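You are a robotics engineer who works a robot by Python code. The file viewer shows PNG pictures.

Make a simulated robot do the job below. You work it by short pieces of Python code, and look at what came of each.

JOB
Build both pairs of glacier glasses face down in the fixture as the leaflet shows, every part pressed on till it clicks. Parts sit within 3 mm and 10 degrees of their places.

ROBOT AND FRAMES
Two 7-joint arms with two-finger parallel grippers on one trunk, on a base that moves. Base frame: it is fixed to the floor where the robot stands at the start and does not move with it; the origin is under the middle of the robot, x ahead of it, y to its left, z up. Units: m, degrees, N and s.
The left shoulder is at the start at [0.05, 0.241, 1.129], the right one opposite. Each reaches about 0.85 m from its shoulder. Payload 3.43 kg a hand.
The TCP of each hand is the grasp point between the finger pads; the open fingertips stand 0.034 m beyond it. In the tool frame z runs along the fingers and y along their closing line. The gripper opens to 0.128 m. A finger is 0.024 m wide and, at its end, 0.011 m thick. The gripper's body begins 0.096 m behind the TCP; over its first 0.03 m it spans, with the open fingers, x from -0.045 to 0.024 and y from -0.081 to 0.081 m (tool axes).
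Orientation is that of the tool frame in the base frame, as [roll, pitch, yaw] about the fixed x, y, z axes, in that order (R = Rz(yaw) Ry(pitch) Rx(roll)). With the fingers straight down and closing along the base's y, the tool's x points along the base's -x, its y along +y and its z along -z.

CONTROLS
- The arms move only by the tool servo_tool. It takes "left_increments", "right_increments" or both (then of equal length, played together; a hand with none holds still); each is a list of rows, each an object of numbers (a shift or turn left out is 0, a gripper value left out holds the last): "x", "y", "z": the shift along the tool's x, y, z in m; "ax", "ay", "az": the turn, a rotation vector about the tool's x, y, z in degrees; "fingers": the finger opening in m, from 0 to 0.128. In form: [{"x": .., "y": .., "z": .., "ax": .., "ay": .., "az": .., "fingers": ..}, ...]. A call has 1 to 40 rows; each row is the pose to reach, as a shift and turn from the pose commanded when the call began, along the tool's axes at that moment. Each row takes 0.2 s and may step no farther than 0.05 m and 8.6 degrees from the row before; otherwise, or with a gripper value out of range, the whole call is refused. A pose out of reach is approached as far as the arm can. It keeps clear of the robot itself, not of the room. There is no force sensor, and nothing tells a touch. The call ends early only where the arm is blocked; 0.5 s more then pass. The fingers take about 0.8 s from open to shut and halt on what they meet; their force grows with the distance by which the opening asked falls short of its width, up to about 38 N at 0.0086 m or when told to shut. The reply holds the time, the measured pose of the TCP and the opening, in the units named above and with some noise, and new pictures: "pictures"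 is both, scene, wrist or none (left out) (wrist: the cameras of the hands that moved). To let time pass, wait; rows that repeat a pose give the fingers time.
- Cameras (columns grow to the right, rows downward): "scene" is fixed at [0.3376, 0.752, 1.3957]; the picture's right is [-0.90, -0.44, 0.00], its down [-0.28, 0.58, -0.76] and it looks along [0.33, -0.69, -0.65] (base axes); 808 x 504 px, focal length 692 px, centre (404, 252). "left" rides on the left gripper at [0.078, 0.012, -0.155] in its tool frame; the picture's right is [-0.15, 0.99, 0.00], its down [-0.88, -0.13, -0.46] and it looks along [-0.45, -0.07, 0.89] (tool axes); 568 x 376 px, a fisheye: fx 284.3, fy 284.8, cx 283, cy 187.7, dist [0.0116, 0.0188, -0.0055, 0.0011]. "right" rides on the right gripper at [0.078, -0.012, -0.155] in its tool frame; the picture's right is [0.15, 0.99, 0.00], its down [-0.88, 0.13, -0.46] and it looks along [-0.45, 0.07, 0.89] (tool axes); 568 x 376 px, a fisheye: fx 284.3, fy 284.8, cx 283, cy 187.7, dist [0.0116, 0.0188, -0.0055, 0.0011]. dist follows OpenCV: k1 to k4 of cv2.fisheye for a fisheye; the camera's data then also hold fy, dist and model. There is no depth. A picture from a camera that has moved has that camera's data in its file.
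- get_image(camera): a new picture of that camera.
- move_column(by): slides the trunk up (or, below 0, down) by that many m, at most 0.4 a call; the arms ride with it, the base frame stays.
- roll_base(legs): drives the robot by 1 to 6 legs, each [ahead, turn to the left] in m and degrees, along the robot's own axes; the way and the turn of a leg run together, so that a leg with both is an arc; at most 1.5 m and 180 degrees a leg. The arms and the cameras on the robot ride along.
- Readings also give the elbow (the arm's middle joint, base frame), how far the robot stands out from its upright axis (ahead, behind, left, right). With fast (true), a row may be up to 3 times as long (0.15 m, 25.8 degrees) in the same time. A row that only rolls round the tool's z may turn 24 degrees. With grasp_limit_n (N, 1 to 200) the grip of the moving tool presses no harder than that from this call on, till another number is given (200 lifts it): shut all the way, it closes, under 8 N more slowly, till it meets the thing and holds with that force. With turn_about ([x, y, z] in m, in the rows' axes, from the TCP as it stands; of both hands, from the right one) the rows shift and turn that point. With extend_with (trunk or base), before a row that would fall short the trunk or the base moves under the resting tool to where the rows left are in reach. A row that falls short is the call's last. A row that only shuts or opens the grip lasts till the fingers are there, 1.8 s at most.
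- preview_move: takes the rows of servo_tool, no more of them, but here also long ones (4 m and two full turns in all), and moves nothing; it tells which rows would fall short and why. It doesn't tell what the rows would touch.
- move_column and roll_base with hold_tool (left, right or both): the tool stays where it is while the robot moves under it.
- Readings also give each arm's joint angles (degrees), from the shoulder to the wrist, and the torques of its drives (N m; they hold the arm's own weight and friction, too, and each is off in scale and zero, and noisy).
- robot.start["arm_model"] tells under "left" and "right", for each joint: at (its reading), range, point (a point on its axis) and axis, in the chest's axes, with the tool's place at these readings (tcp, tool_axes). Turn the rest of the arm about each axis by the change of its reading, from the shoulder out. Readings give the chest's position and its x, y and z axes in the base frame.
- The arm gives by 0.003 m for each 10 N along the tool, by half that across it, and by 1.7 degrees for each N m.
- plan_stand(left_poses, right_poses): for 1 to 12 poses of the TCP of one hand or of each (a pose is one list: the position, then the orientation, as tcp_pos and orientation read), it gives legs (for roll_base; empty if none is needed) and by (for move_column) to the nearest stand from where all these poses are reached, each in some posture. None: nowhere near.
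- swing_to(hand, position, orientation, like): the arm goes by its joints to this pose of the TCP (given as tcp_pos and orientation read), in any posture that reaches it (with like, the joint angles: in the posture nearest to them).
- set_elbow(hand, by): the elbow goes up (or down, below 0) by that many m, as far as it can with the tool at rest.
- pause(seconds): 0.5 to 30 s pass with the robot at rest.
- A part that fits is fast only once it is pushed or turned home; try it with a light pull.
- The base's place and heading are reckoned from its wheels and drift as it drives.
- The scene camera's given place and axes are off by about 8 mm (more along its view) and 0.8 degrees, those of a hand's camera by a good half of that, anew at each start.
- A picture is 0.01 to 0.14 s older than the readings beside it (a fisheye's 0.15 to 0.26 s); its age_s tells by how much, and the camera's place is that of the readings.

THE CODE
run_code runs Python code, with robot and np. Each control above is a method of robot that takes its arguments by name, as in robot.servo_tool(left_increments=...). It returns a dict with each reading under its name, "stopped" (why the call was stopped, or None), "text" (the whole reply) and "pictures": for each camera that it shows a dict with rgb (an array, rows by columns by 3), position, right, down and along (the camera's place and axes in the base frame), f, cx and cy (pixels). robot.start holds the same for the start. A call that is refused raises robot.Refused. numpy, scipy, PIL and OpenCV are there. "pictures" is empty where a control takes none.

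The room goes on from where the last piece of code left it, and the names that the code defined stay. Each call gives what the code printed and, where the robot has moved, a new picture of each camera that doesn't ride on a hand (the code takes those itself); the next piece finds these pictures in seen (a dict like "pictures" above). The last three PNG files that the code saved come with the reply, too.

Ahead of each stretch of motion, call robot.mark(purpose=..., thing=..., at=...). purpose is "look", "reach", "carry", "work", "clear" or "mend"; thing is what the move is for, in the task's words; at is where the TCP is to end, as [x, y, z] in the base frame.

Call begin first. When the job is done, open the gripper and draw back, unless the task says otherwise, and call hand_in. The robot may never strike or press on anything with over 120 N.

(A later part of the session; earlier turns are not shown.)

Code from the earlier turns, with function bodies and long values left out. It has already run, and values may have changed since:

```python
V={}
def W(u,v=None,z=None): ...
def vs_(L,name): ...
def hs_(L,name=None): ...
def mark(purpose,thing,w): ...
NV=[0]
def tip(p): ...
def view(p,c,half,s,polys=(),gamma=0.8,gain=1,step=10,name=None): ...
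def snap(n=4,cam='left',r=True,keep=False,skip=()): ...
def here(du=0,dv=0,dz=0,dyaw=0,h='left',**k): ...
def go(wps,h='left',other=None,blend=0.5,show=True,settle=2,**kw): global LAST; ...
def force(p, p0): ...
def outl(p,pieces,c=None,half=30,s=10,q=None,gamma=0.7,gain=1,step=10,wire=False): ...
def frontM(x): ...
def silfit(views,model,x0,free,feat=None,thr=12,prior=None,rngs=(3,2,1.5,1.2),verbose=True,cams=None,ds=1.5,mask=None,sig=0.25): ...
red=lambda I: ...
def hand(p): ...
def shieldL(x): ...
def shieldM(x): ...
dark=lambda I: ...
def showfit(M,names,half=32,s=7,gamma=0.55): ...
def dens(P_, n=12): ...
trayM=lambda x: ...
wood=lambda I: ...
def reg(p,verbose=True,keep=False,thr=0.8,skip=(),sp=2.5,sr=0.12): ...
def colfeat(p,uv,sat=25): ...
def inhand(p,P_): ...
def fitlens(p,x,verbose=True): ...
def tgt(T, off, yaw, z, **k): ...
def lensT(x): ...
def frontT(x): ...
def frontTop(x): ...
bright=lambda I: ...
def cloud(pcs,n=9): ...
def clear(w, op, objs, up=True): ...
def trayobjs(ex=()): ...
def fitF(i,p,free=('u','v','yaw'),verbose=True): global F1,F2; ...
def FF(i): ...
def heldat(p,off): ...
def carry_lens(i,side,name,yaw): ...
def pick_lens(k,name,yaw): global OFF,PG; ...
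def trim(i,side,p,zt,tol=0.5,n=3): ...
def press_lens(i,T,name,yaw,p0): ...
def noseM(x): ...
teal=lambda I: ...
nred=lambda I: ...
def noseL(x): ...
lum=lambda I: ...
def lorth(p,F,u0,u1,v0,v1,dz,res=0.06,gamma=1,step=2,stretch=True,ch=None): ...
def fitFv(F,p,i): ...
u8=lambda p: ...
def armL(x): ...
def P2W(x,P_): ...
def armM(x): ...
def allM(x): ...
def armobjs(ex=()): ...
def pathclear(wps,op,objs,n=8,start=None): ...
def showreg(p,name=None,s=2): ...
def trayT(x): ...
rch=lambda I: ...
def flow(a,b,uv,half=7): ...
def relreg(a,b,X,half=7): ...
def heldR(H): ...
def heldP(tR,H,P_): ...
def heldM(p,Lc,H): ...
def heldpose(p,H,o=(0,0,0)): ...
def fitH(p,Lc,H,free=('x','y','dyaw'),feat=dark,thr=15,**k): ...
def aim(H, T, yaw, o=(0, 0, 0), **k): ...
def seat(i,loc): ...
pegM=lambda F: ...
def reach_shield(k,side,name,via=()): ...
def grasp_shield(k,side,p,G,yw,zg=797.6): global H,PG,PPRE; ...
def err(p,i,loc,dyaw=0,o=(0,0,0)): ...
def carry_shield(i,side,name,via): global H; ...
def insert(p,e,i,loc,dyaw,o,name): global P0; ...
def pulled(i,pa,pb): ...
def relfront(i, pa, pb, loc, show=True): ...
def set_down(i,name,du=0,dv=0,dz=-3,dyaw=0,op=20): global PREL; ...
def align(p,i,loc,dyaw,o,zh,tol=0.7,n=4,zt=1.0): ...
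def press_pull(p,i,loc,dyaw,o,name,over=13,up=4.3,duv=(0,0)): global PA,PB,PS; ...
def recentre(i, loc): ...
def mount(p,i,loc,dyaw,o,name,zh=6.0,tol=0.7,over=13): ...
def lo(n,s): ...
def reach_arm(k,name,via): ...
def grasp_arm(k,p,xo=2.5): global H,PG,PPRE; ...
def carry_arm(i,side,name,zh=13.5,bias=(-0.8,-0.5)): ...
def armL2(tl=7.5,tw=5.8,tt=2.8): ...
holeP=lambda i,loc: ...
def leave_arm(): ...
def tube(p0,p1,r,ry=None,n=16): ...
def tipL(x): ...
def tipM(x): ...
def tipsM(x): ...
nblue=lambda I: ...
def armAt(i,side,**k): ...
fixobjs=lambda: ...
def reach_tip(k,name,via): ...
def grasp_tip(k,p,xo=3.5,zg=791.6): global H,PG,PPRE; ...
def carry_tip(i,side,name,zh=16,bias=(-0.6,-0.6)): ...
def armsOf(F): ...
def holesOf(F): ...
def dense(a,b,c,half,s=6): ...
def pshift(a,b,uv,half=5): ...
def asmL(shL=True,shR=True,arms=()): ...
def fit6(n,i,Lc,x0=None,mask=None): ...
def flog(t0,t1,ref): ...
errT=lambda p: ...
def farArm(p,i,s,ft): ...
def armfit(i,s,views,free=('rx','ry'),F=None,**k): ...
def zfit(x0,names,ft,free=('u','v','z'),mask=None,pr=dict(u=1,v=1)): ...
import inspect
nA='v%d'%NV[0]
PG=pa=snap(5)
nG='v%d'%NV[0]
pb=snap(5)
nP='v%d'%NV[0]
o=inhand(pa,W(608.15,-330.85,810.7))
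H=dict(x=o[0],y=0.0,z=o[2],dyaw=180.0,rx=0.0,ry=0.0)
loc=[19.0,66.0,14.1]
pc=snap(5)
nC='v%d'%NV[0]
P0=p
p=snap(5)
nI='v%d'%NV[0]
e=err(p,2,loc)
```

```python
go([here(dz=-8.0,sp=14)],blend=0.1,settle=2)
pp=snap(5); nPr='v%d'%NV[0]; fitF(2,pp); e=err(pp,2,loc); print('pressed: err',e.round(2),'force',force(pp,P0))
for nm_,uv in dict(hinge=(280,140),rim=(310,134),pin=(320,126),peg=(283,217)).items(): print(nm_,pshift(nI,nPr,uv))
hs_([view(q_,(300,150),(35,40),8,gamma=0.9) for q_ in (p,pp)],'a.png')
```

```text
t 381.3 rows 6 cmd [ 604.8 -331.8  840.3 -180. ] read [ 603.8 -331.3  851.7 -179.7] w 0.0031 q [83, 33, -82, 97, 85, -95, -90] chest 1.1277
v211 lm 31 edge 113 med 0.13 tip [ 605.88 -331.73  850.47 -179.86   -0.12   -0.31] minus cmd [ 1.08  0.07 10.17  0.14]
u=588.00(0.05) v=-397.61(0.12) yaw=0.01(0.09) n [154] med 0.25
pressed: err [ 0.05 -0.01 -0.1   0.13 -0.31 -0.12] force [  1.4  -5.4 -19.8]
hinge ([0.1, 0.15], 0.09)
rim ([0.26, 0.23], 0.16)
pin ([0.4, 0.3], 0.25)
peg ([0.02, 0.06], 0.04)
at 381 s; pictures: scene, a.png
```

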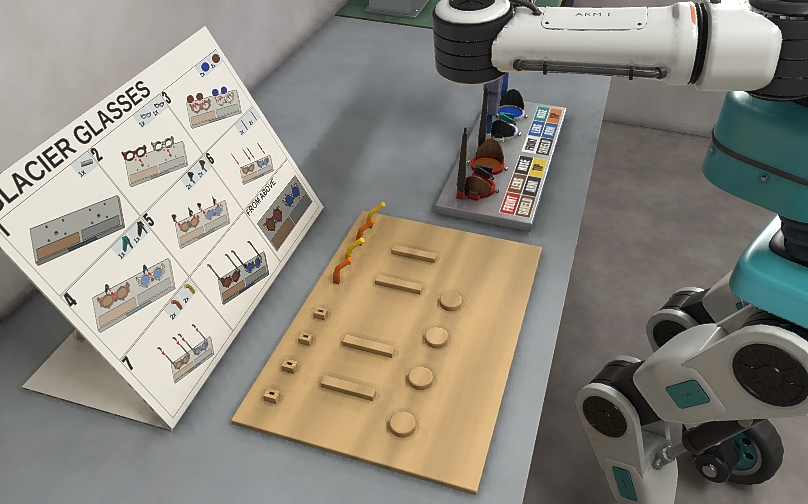

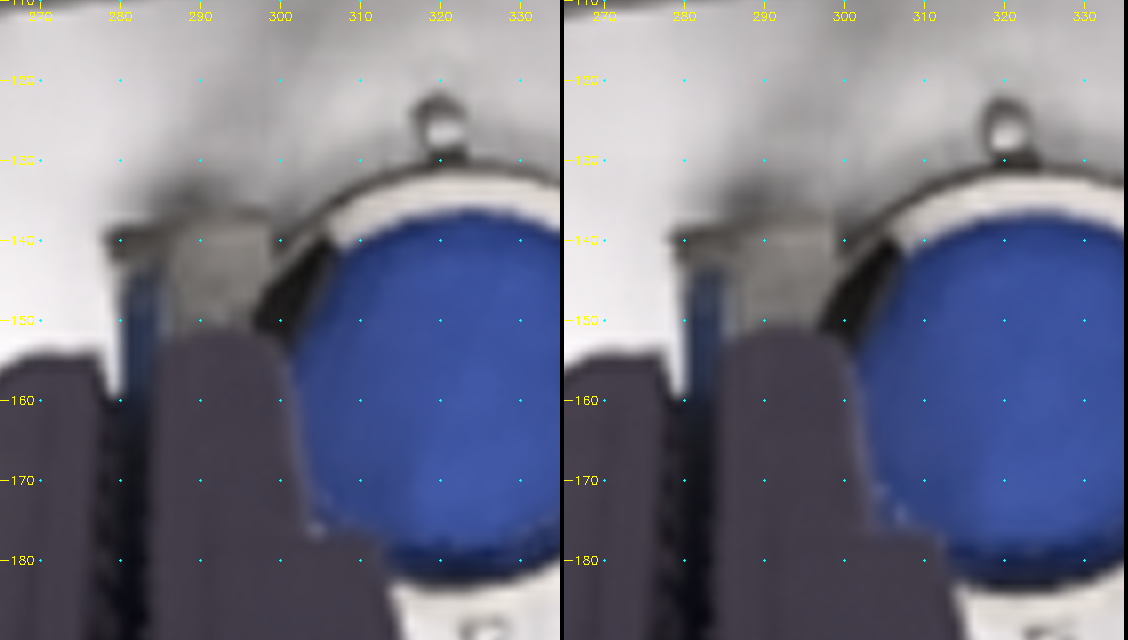

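```python
mark("work","blue arm (white front, left): light pull",here(dz=13.6))
go([here(dz=13.6,dv=-0.4,du=0.4,sp=22)],blend=0.2,settle=2)
pb=snap(5); nP2='v%d'%NV[0]; print('force',force(pb,P0),'moved',(tip(pb)-tip(pp)).round(2))
for nm_,uv in dict(hinge=(280,140),rim=(310,134),pin=(320,126),peg=(283,217),nose=(362,150),rim2=(410,128)).items(): print(nm_,pshift(nPr,nP2,uv))
vs_([view(q_,(360,155),(95,40),8,gamma=0.9) for q_ in (pp,pb)],'a.png')
```

```text
t 382.8 rows 7 cmd [ 605.2 -332.2  853.9 -180. ] read [ 603.6 -330.6  854.  -179.7] w 0.0031 q [84, 33, -82, 98, 85, -95, -90] chest 1.1274
v212 lm 31 edge 119 med 0.15 tip [ 605.58 -331.94  853.   -179.73   -0.18   -0.13] minus cmd [ 0.38  0.26 -0.9   0.27]
force [ 0.6 -3.6 -0.9] moved [-0.3  -0.21  2.53  0.13 -0.06  0.18]
hinge ([-0.08, -0.21], 0.11)
rim ([-1.22, -0.01], 0.34)
pin ([-0.48, -0.97], 0.34)
peg ([-0.02, -0.1], 0.04)
nose ([0.06, -0.46], 0.11)
rim2 ([-0.85, -0.99], 0.27)
at 383 s; pictures: scene, a.png
```

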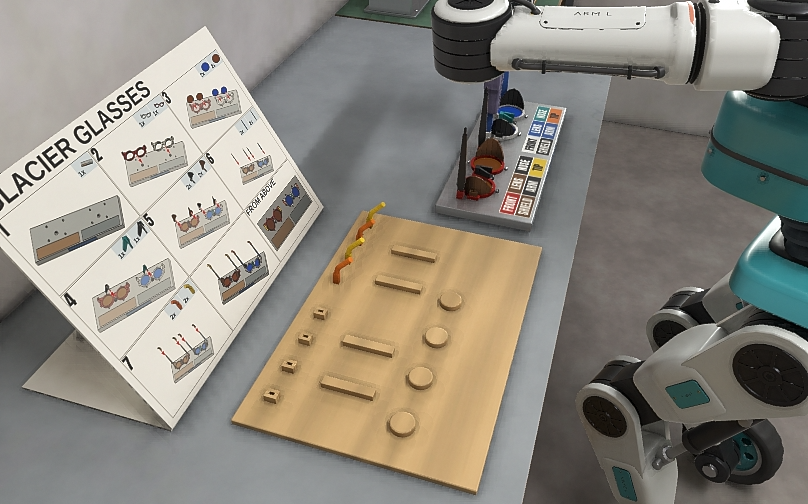

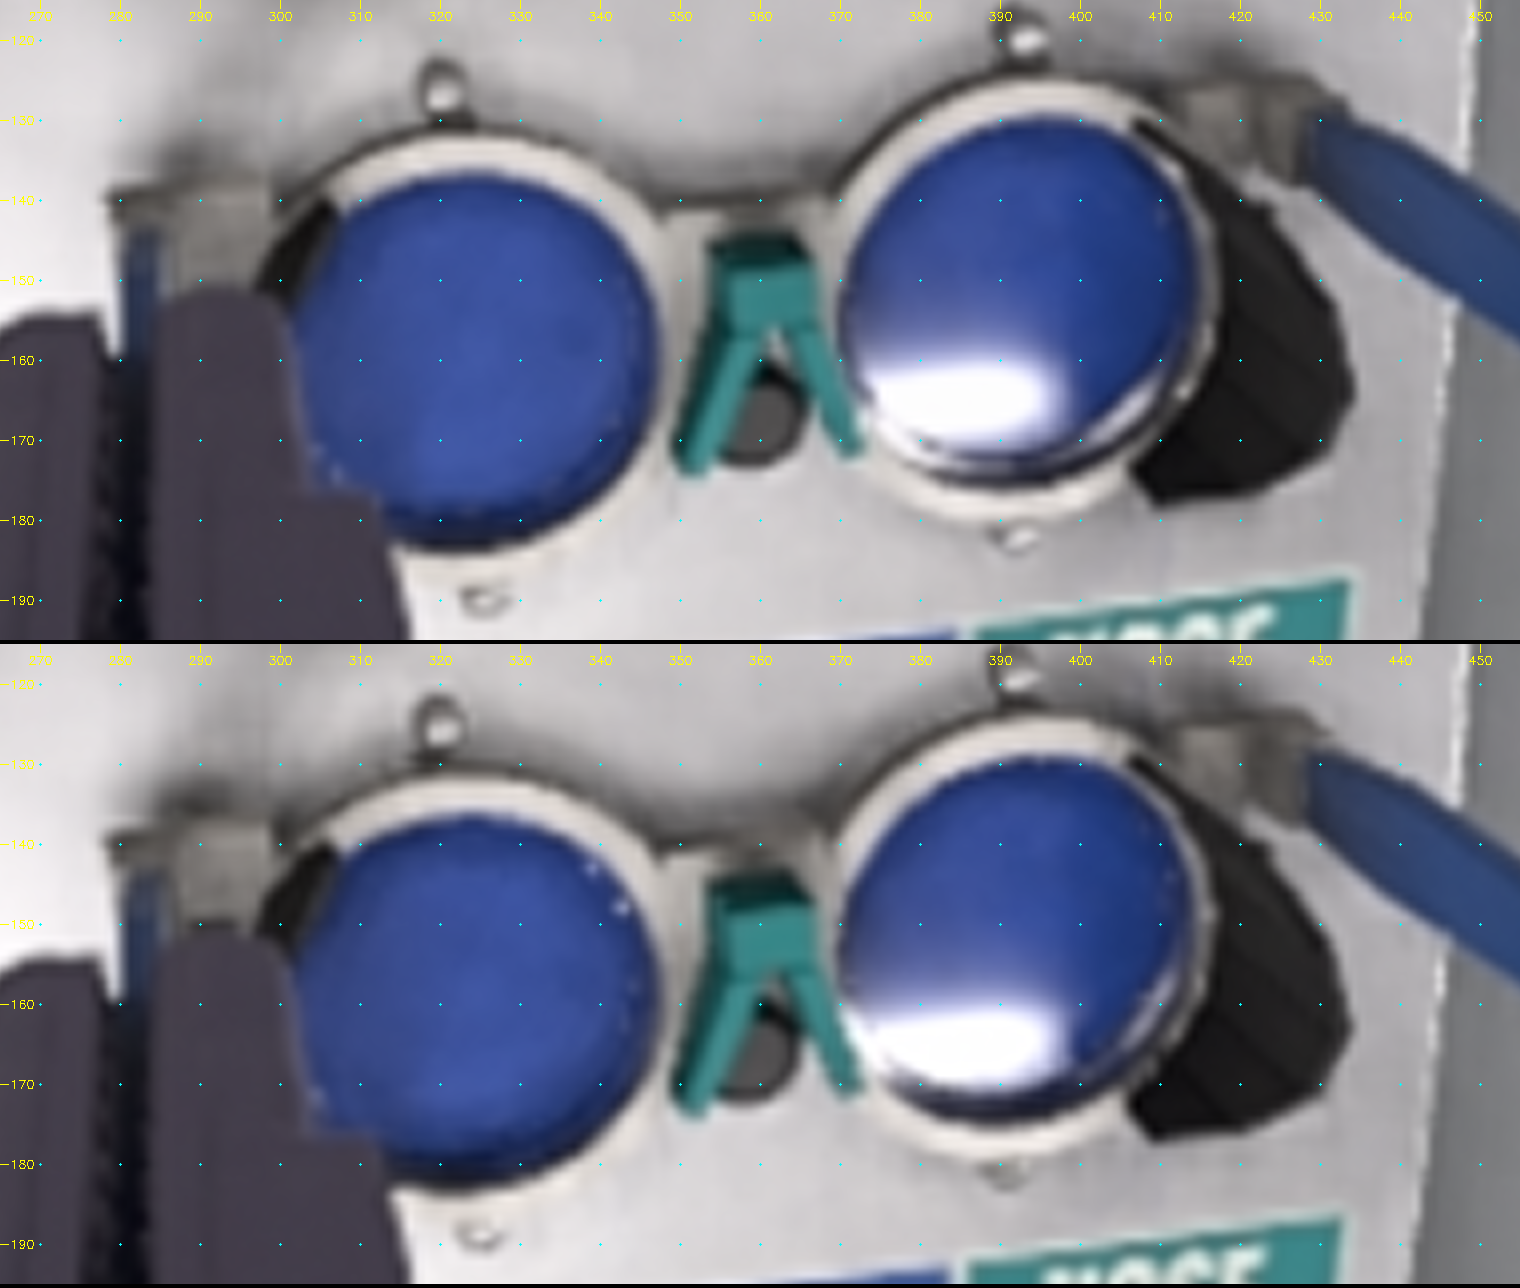

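```python
go([here(dz=2.0,dv=0.1,sp=12)],blend=0.1,settle=2)
pb2=snap(5); nP3='v%d'%NV[0]; print('force',force(pb2,P0),'moved',(tip(pb2)-tip(pp)).round(2))
for nm_,uv in dict(hinge=(280,140),rim=(322,134),pin=(320,126),peg=(283,217),nose=(360,150),farhinge=(428,129)).items(): print(nm_,pshift(nPr,nP3,uv))
print(farArm(pp,2,-1,lum),farArm(pb,2,-1,lum),farArm(pb2,2,-1,lum))
vs_([view(q_,(360,155),(95,40),8,gamma=0.9) for q_ in (pp,pb2)],'a.png')
```

```text
t 383.8 rows 4 cmd [ 605.2 -332.1  855.9 -180. ] read [ 602.8 -332.3  855.5 -179.8] w 0.0031 q [84, 33, -82, 98, 85, -95, -90] chest 1.1275
v213 lm 31 edge 118 med 0.12 tip [ 604.93 -332.14  855.13 -179.81   -0.13   -0.17] minus cmd [-0.27 -0.04 -0.77  0.19]
force [ 1.6 -1.8 -0.3] moved [-0.95 -0.42  4.66  0.05 -0.01  0.14]
hinge ([-0.64, -1.48], 0.25)
rim ([-0.97, -1.8], 0.17)
pin ([-1.07, -2.31], 0.24)
peg ([0.01, -0.35], 0.18)
nose ([-1.27, -2.59], 0.09)
farhinge ([-1.23, -1.54], 0.3)
(0.37, 0.05) (1.63, -0.55) (1.34, -0.28)
at 384 s; pictures: scene, a.png
```

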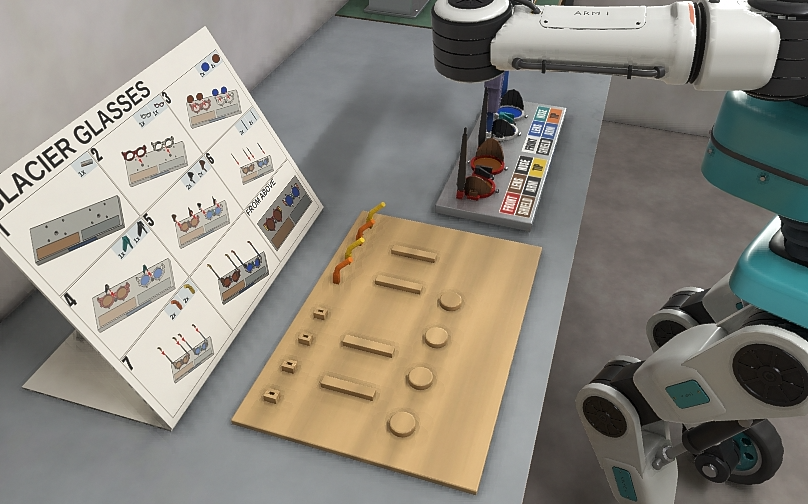

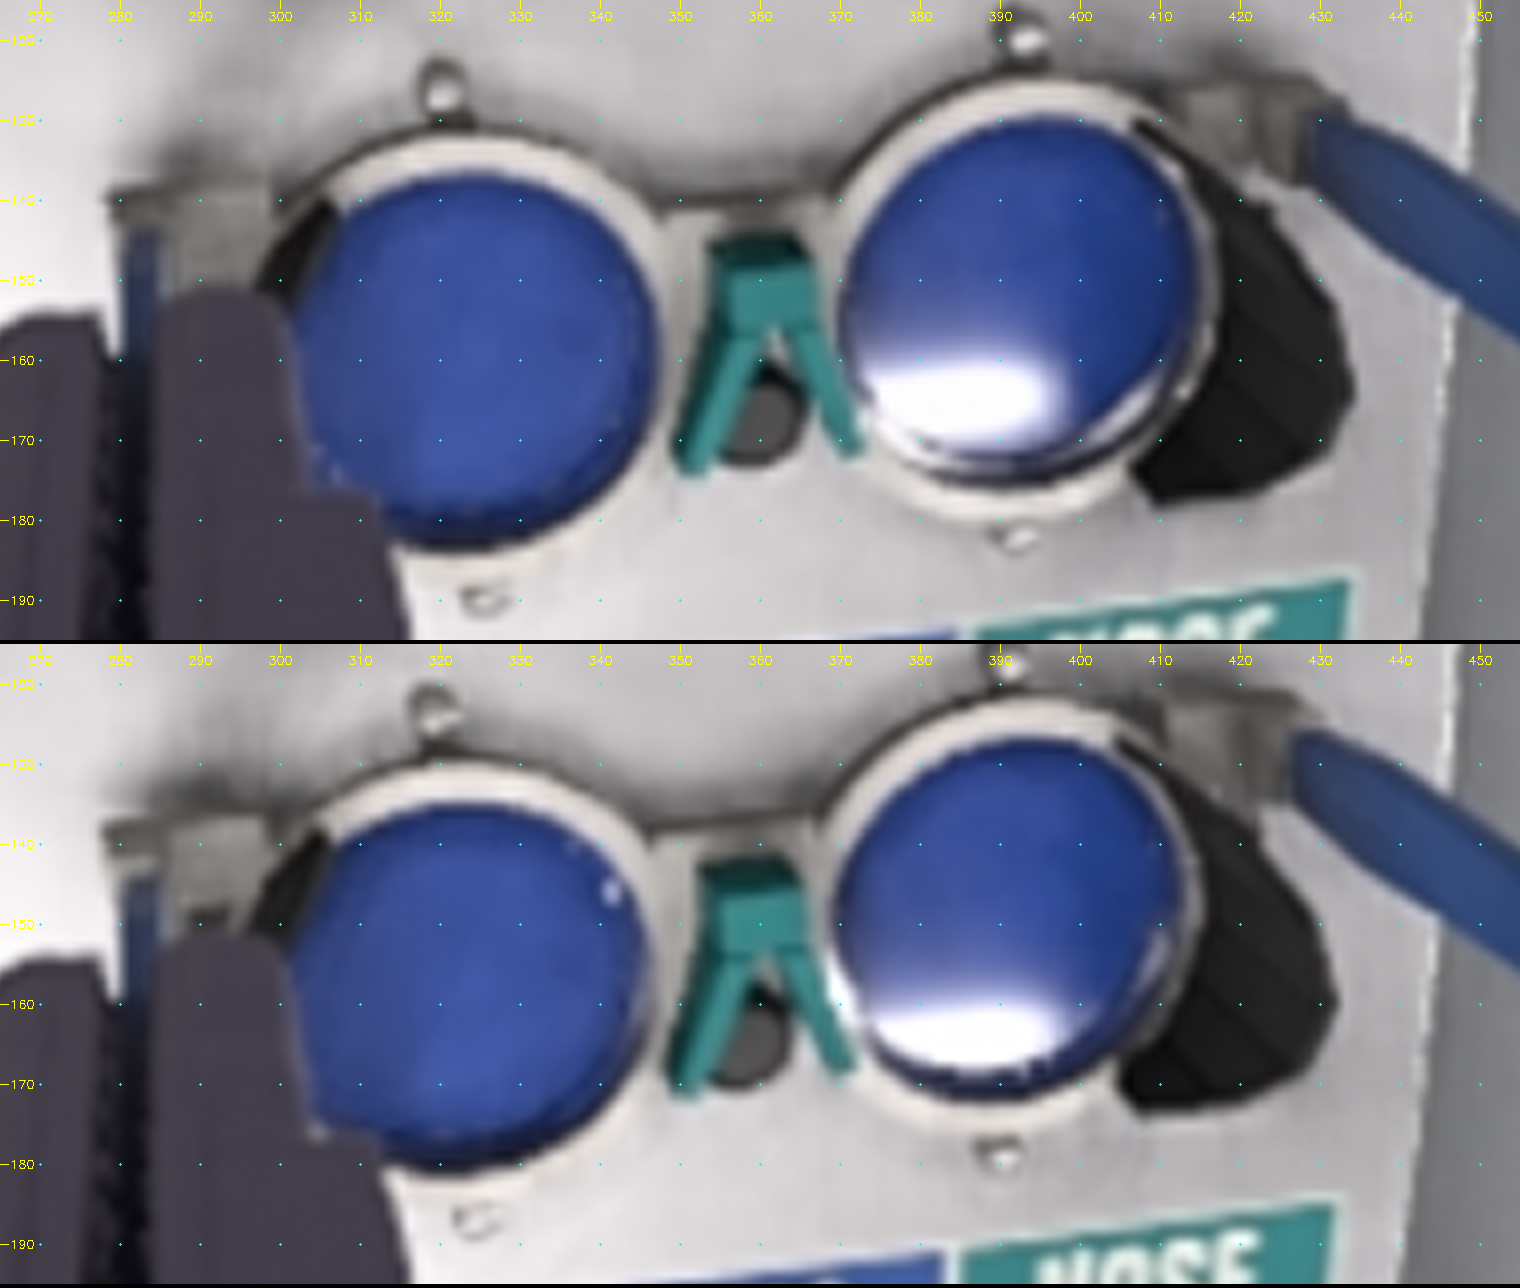

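```python
Lc=asmL(arms=(-1,))
def m_(p,xy): return (xy[:,0]>305)
for n in [nA,nG,nP,nC,'v209',nI,nPr,nP2,nP3]:
    x0=dict(u=588.3,v=-397.5,z=796.3,yaw=0.2,rx=0,ry=0)
    x=fit6(n,2,Lc,x0,mask=None); print('    hand',tip(V[n]).round(2),'tq',np.round(np.array(V[n]['tq'])-V[nC]['tq'],2))
```

```text
v205 {'u': 588.12, 'v': -397.52, 'yaw': 1.14, 'rx': 0.72, 'ry': -0.48} lift L,mid,R [0.2, -0.5, -1.3]
    hand [ 606.97 -331.15  850.82 -179.83   -0.11   -0.25] tq [ 0.09  0.78 -0.06 -0.34  0.09 -0.02 -0.03]
v206 {'u': 588.14, 'v': -397.48, 'yaw': 1.11, 'rx': 0.83, 'ry': -0.49} lift L,mid,R [0.4, -0.4, -1.3]
    hand [ 607.06 -331.05  850.87 -179.82   -0.04   -0.24] tq [ 0.2   0.22  0.06 -0.12  0.01 -0.05 -0.01]
v207 {'u': 587.08, 'v': -398.27, 'yaw': 1.06, 'rx': 0.67, 'ry': -0.4} lift L,mid,R [0.3, -0.4, -1.1]
    hand [ 605.74 -331.68  854.4  -179.82   -0.03   -0.23] tq [ 0.32  0.56 -0.06 -0.14  0.   -0.03 -0.01]
v208 {'u': 586.98, 'v': -398.27, 'yaw': 1.14, 'rx': 0.73, 'ry': -0.38} lift L,mid,R [0.1, -0.6, -1.4]
    hand [ 607.21 -332.23  863.26 -179.83   -0.01   -0.24] tq [0. 0. 0. 0. 0. 0. 0.]
v209 {'u': 587.07, 'v': -398.14, 'yaw': 1.14, 'rx': 0.68, 'ry': -0.42} lift L,mid,R [0.4, -0.3, -1.0]
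    hand [ 605.63 -331.32  860.82 -179.83   -0.04   -0.23] tq [ 0.    0.77  0.04  0.05 -0.01 -0.04  0.01]
v210 {'u': 586.95, 'v': -398.18, 'yaw': 1.28, 'rx': 0.56, 'ry': -0.31} lift L,mid,R [0.1, -0.4, -1.0]
    hand [ 605.76 -331.86  851.07 -179.84   -0.08   -0.18] tq [-1.57  0.46 -1.04 -0.21 -0.14  0.32  0.  ]
v211 {'u': 587.01, 'v': -398.15, 'yaw': 1.09, 'rx': 0.19, 'ry': -0.11} lift L,mid,R [0.4, 0.2, 0.0]
    hand [ 605.88 -331.73  850.47 -179.86   -0.12   -0.31] tq [-7.18 -0.62 -5.43 -0.68 -0.41  0.94  0.03]
v212 {'u': 587.08, 'v': -398.43, 'yaw': 1.3, 'rx': 0.9, 'ry': -0.66} lift L,mid,R [2.3, 1.3, 0.4]
    hand [ 605.58 -331.94  853.   -179.73   -0.18   -0.13] tq [ 0.52 -0.51  0.02  0.    0.26  0.12 -0.05]
v213 {'u': 587.52, 'v': -398.18, 'yaw': 1.73, 'rx': 1.31, 'ry': -1.24} lift L,mid,R [1.9, 0.6, -0.7]
    hand [ 604.93 -332.14  855.13 -179.81   -0.13   -0.17] tq [ 0.48  0.55  0.3  -0.33  0.3   0.06 -0.07]
at 384 s; pictures: none, as the robot has not moved
```

```python
mark("mend","blue arm (white front, left): lift clear",here(du=1.6,dz=7))
go([here(du=1.5,dv=0.2,dz=0.0,sp=6),here(du=1.5,dv=0.2,dz=6.3,sp=20)],blend=0.15,settle=2)
pc=snap(5); nC2='v%d'%NV[0]; fitF(2,pc); print('force',force(pc,V[nC]),'err',err(pc,2,loc).round(2))
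fit6(nC2,2,Lc,dict(u=588.3,v=-397.5,z=796.3,yaw=0.2,rx=0,ry=0)); print(farArm(pc,2,-1,lum))
vs_([view(q_,(360,155),(95,40),8,gamma=0.9) for q_ in (V[nC],pc)],'a.png')
```

```text
t 385.1 rows 6 cmd [ 606.7 -331.9  862.2 -180. ] read [ 604.5 -331.3  864.8 -179.8] w 0.0031 q [84, 33, -81, 97, 86, -96, -90] chest 1.1275
v214 lm 31 edge 128 med 0.14 tip [ 607.41 -331.91  862.73 -179.83   -0.03   -0.29] minus cmd [ 0.71 -0.01  0.53  0.17]
u=589.20(0.06) v=-398.31(0.12) yaw=1.02(0.08) n [146] med 0.20
force [ 2.3 -1.9 -0.9] err [ 1.47  0.21 12.16 -0.85 -0.29 -0.03]
v214 {'u': 588.17, 'v': -398.64, 'yaw': 1.93, 'rx': 0.59, 'ry': -0.37} lift L,mid,R [0.4, -0.2, -0.8]
(0.33, -0.19)
at 385 s; pictures: scene, a.png
```

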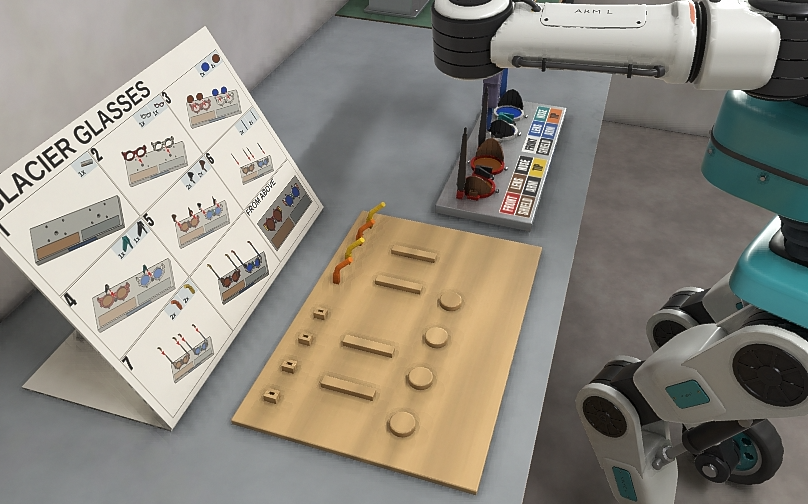

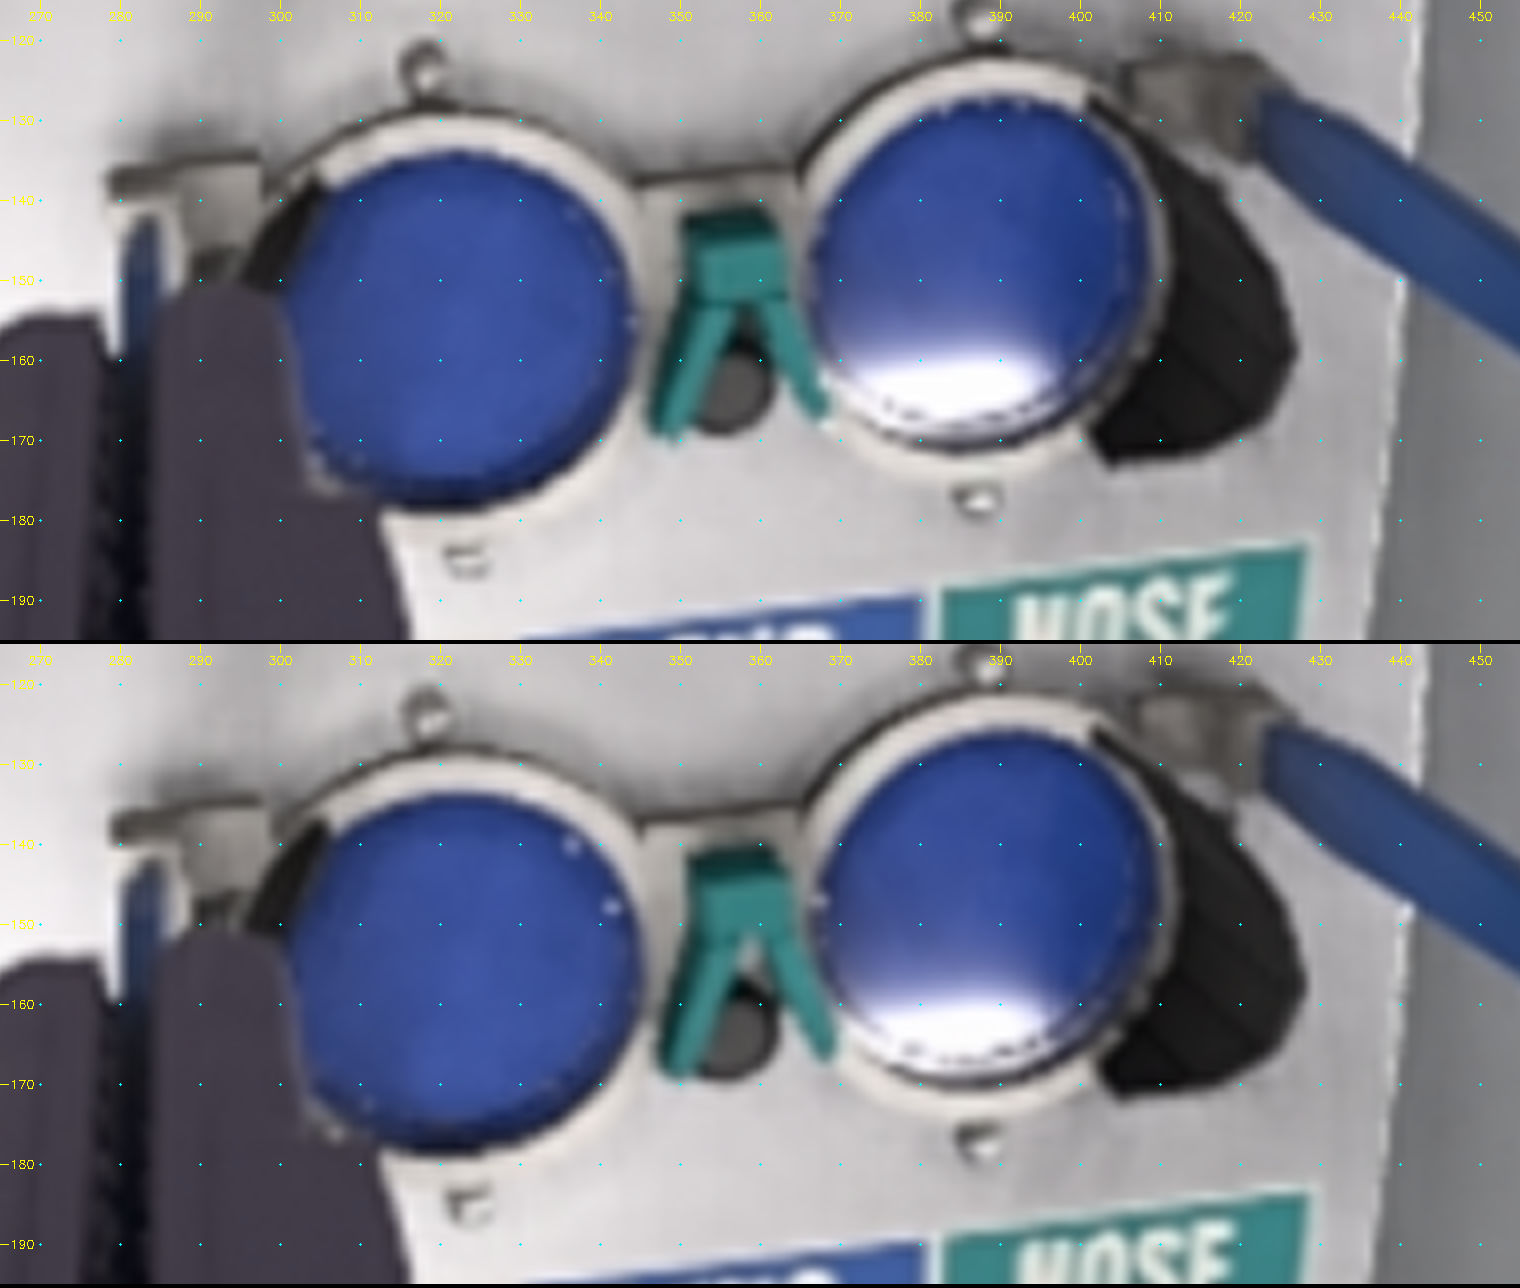

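```python
mark("mend","blue arm (white front, left): line up over its hinge",here(dz=-4))
go([here(du=-0.8,dv=-0.1,dz=-3.2,sp=10)],blend=0.15,settle=2)
p=snap(5); fitF(2,p); e=err(p,2,loc); print(e.round(2))
```

```text
t 386.2 rows 5 cmd [ 605.9 -332.   859.  -180. ] read [ 602.9 -331.   861.8 -179.8] w 0.0031 q [84, 33, -81, 98, 86, -96, -90] chest 1.1275
v215 lm 31 edge 123 med 0.12 tip [ 606.32 -331.64  859.58 -179.84   -0.01   -0.21] minus cmd [0.42 0.36 0.58 0.16]
u=589.28(0.06) v=-398.37(0.13) yaw=0.99(0.09) n [146] med 0.23
[ 0.25  0.6   9.01 -0.83 -0.21 -0.01]
at 386 s; pictures: scene
```

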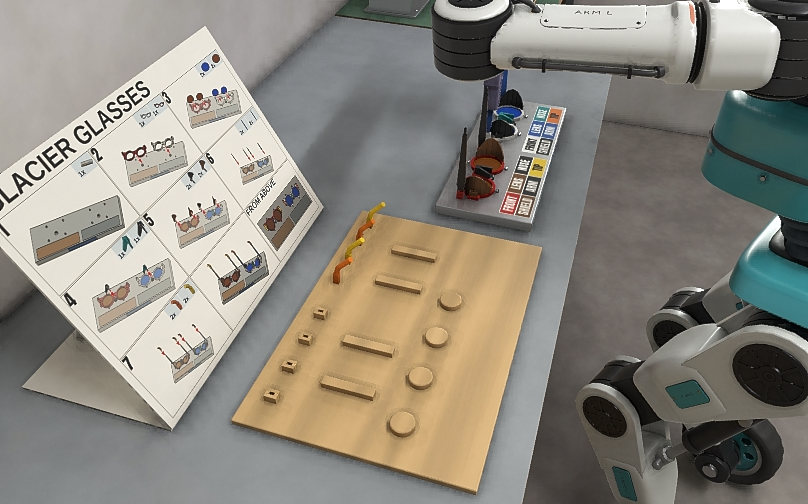

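```python
P0=p; mark("work","blue arm (white front, left): press home",here(dz=-9))
go([here(du=0.0,dv=-0.1,dz=-3.5,sp=10),here(du=0.8,dv=0.1,dz=-7.3,sp=10)],blend=0.1,settle=2)
p=snap(5); nI='v%d'%NV[0]; fitF(2,p); e=err(p,2,loc); print('in: err',e.round(2),'force',force(p,P0))
vs_([view(q_,(360,155),(95,40),8,gamma=0.9) for q_ in (V[nG],p)],'a.png')
```

```text
t 387.7 rows 7 cmd [ 606.7 -331.9  851.7 -180. ] read [ 603.9 -331.2  854.3 -179.8] w 0.0031 q [83, 33, -82, 97, 85, -95, -90] chest 1.1275
v216 lm 32 edge 116 med 0.14 tip [ 607.43 -331.28  853.3  -179.81   -0.11   -0.3 ] minus cmd [0.73 0.62 1.6  0.19]
u=589.70(0.06) v=-397.63(0.12) yaw=0.22(0.09) n [144] med 0.21
in: err [ 0.13  0.4   2.73 -0.03 -0.3  -0.11] force [ 0.4 -1.2 -1.1]
at 388 s; pictures: scene, a.png
```

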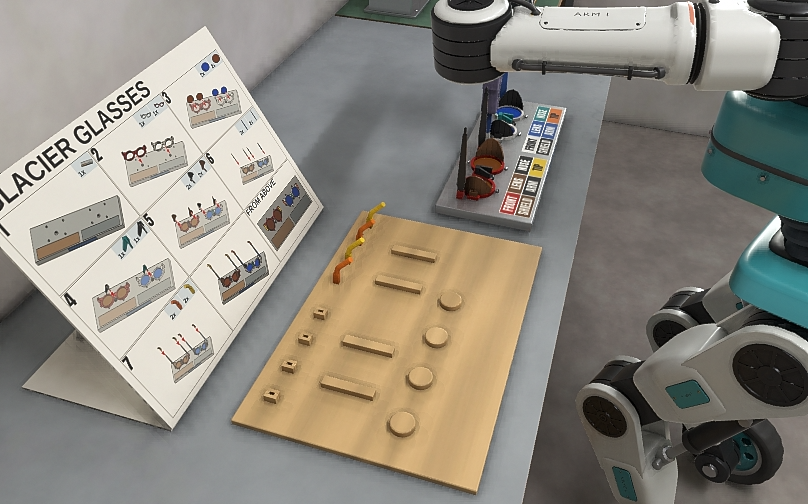

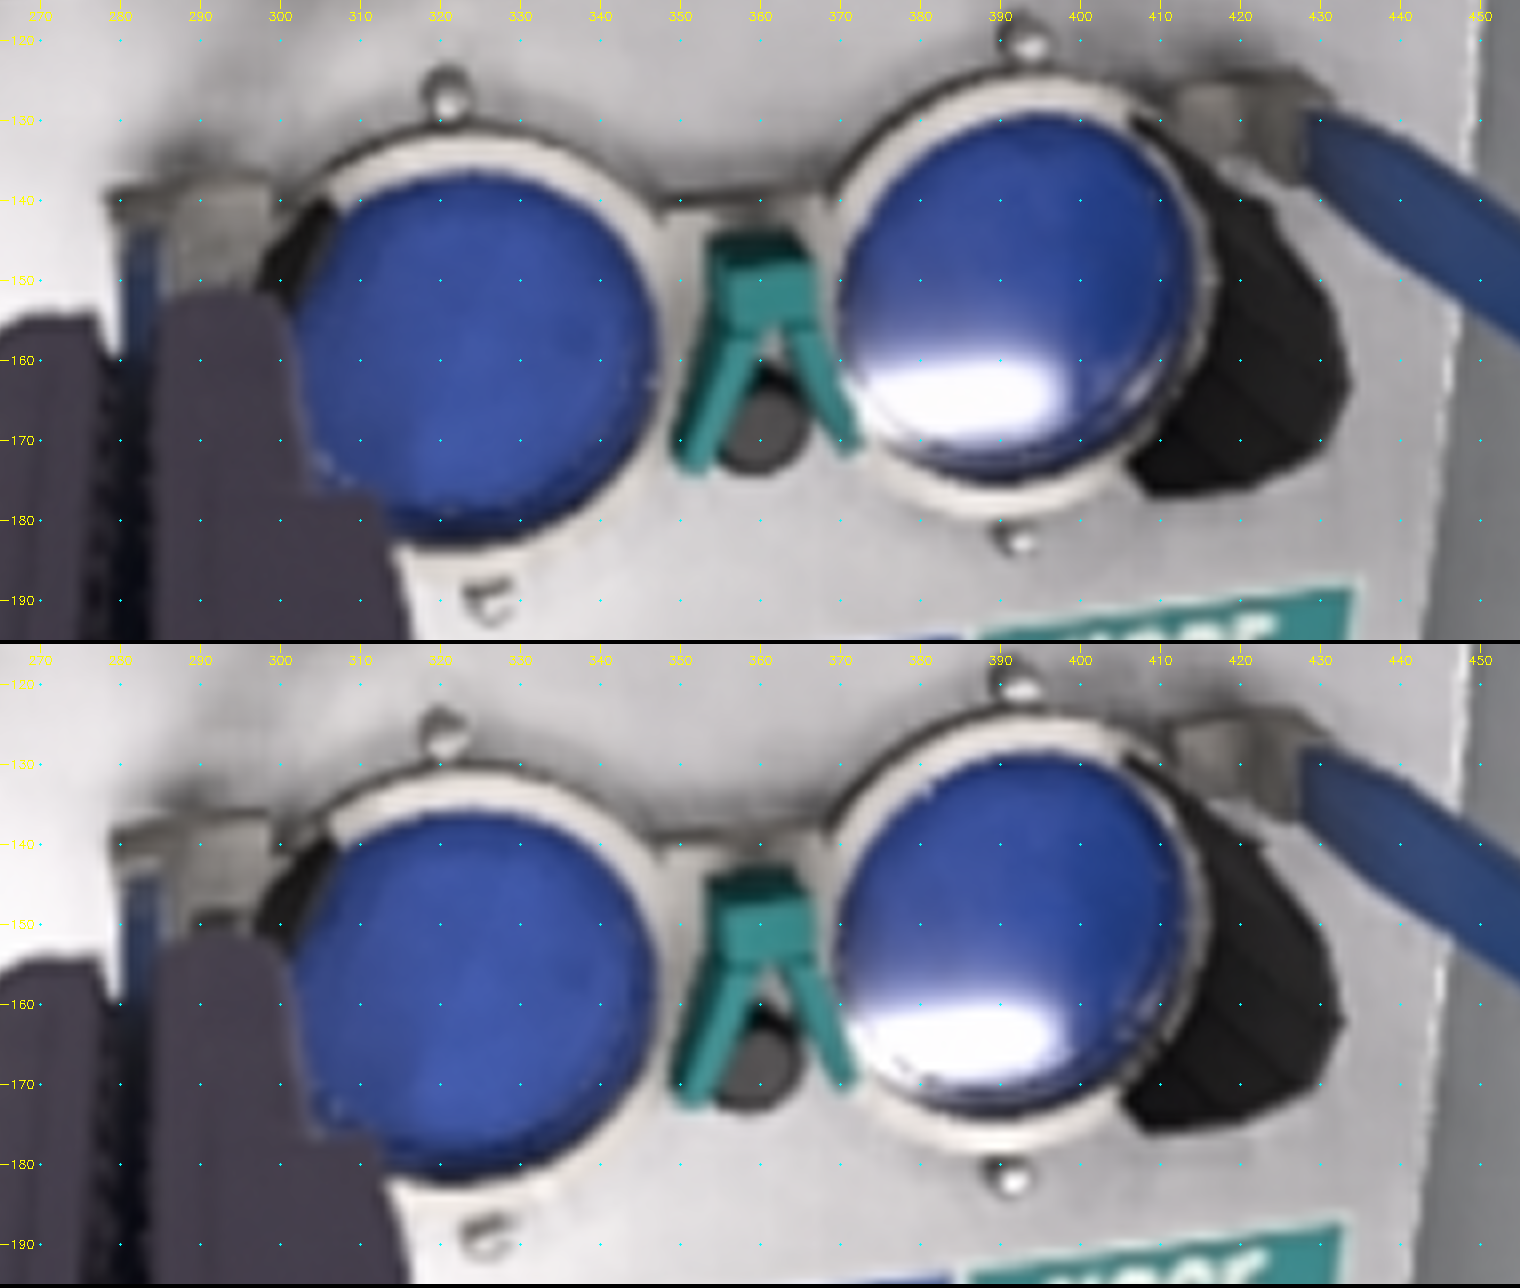

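```python
go([here(du=-0.25,dz=-11.2,sp=14)],blend=0.1,settle=2)
pp=snap(5); nPr='v%d'%NV[0]; fitF(2,pp); e=err(pp,2,loc); print('pressed: err',e.round(2),'force',force(pp,P0),np.round(np.array(pp['tq'])-P0['tq'],2))
for nm_,uv in dict(hinge=(280,140),rim=(322,134),pin=(320,126),peg=(283,217),nose=(360,150)).items(): print(nm_,pshift('v211',nPr,uv))
```

```text
t 389.2 rows 7 cmd [ 606.5 -331.9  840.5 -180. ] read [ 605.  -330.7  851.8 -179.7] w 0.0031 q [83, 33, -82, 98, 84, -95, -90] chest 1.1261
v217 lm 31 edge 116 med 0.14 tip [ 607.18 -331.39  850.54 -179.77   -0.42   -0.44] minus cmd [ 0.73  0.51 10.04  0.23]
u=589.52(0.05) v=-397.60(0.13) yaw=0.09(0.09) n [144] med 0.22
pressed: err [ 0.13  0.21 -0.03  0.14 -0.44 -0.43] force [ -1.4  -3.  -18. ] [-7.45 -1.3  -5.39 -0.01  0.29  0.59  0.  ]
hinge ([0.08, 0.03], 0.04)
rim ([0.26, 0.17], 0.35)
pin ([0.34, 0.89], 0.55)
peg ([-0.0, 0.0], 0.01)
nose ([0.01, -0.02], 0.05)
at 389 s; pictures: scene
```

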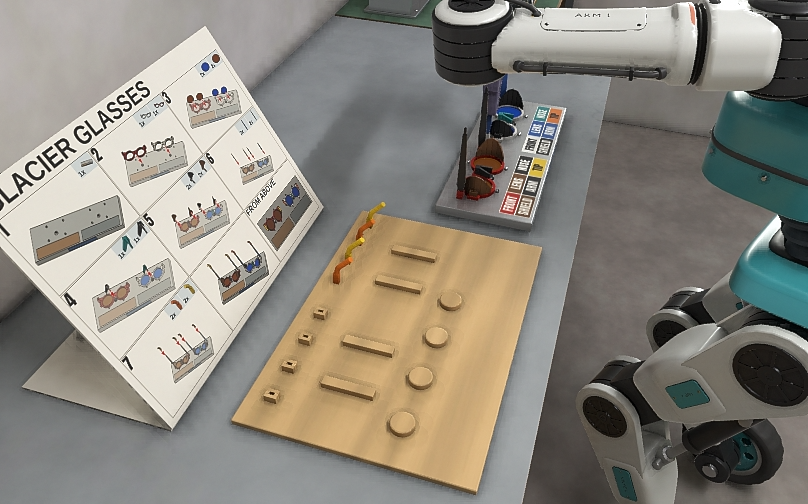

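```python
mark("work","blue arm (white front, left): light pull",here(dz=13.5))
go([here(dz=13.5,dv=-0.2,du=0.2,sp=22)],blend=0.2,settle=2)
pb=snap(5); nP2='v%d'%NV[0]; print('force',force(pb,P0),'moved',(tip(pb)-tip(pp)).round(2))
for nm_,uv in dict(hinge=(280,140),rim=(322,134),pin=(320,126),peg=(283,217),nose=(360,150),farsh=(432,163)).items(): print(nm_,pshift(nPr,nP2,uv))
fit6(nP2,2,Lc,dict(u=588.3,v=-397.5,z=796.3,yaw=0.2,rx=0,ry=0))
vs_([view(q_,(360,155),(95,40),8,gamma=0.9) for q_ in (pp,pb)],'a.png')
```

```text
t 390.7 rows 7 cmd [ 606.7 -332.1  854.  -180. ] read [ 604.1 -329.7  855.1 -179.8] w 0.0031 q [83, 33, -81, 97, 85, -96, -90] chest 1.1262
v218 lm 31 edge 115 med 0.12 tip [ 607.34 -331.47  852.97 -179.83   -0.03   -0.18] minus cmd [ 0.69  0.63 -1.03  0.17]
force [-0.5  1.   1. ] moved [ 0.17 -0.09  2.43 -0.06  0.4   0.26]
hinge ([-0.11, -0.25], 0.11)
rim ([-0.05, -0.24], 0.26)
pin ([-0.12, -0.93], 0.27)
peg ([-0.02, -0.08], 0.03)
nose ([-0.31, -0.32], 0.13)
farsh ([-0.53, -0.44], 0.05)
v218 {'u': 588.42, 'v': -397.91, 'yaw': 1.1, 'rx': 0.92, 'ry': -0.5} lift L,mid,R [2.4, 1.5, 0.5]
at 391 s; pictures: scene, a.png
```

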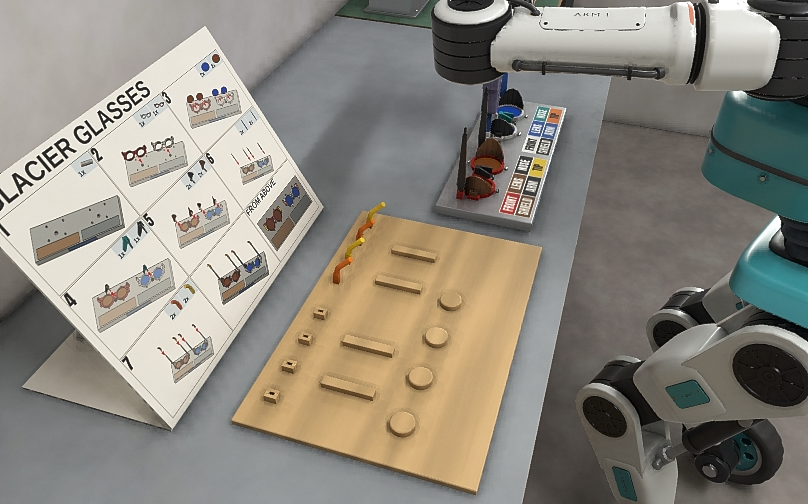

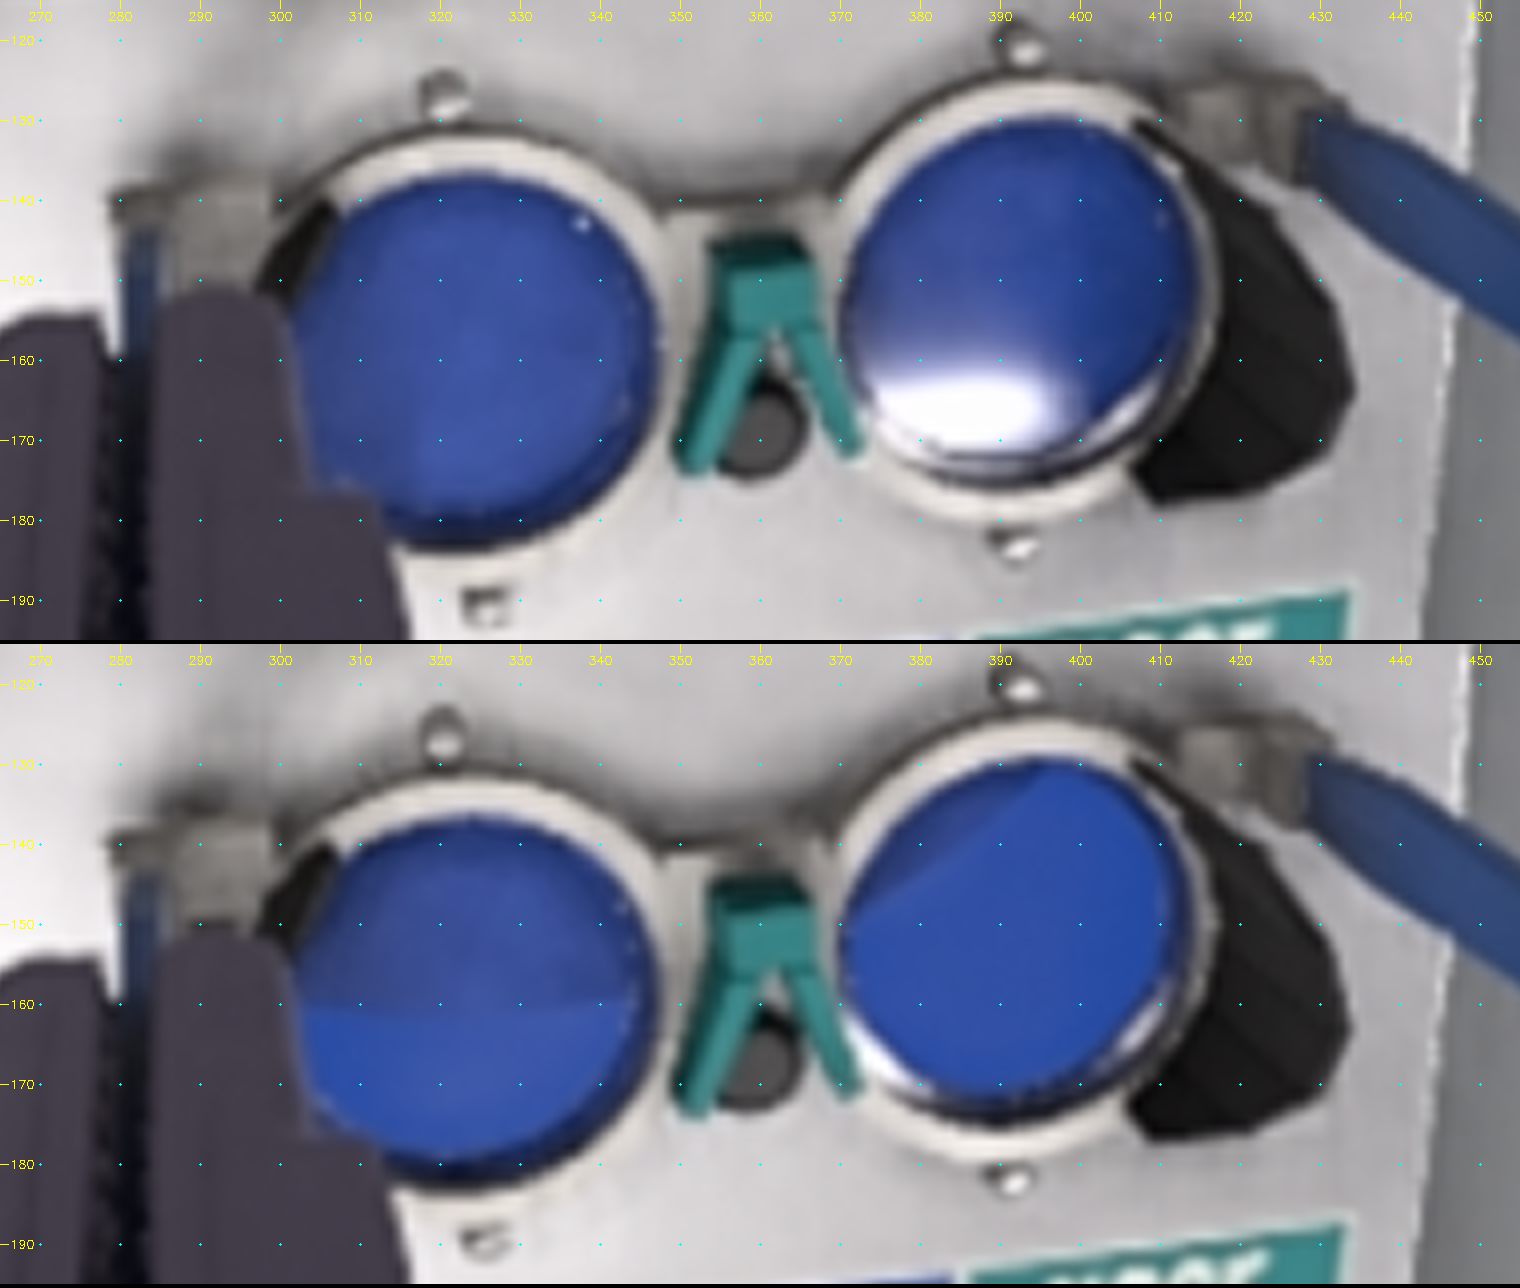

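```python
mark("work","blue arm (white front, left): set the front back down",here(dz=-3.9))
go([here(dz=-3.9,du=-0.15,sp=10)],blend=0.1,settle=2)
pd=snap(5); nD='v%d'%NV[0]; print('force',force(pd,P0),'moved',(tip(pd)-tip(pp)).round(2))
for nm_,uv in dict(hinge=(280,140),peg=(283,217),nose=(360,150),farsh=(432,163)).items(): print(nm_,pshift(nPr,nD,uv))
fitF(2,pd)
```

```text
t 391.8 rows 5 cmd [ 606.5 -332.1  850.1 -180. ] read [ 604.8 -331.3  852.9 -179.8] w 0.0031 q [83, 33, -82, 97, 85, -95, -90] chest 1.1263
v219 lm 31 edge 119 med 0.14 tip [ 607.41 -331.33  850.83 -179.82   -0.04   -0.23] minus cmd [0.91 0.77 0.73 0.18]
force [-1.1  1.1  0.7] moved [ 0.23  0.06  0.3  -0.05  0.38  0.21]
hinge ([-0.08, -0.21], 0.06)
peg ([-0.02, -0.07], 0.03)
nose ([-0.26, -0.32], 0.13)
farsh ([-0.48, -0.37], 0.05)
u=589.66(0.05) v=-397.26(0.12) yaw=0.30(0.09) n [128] med 0.13
at 392 s; pictures: scene
```

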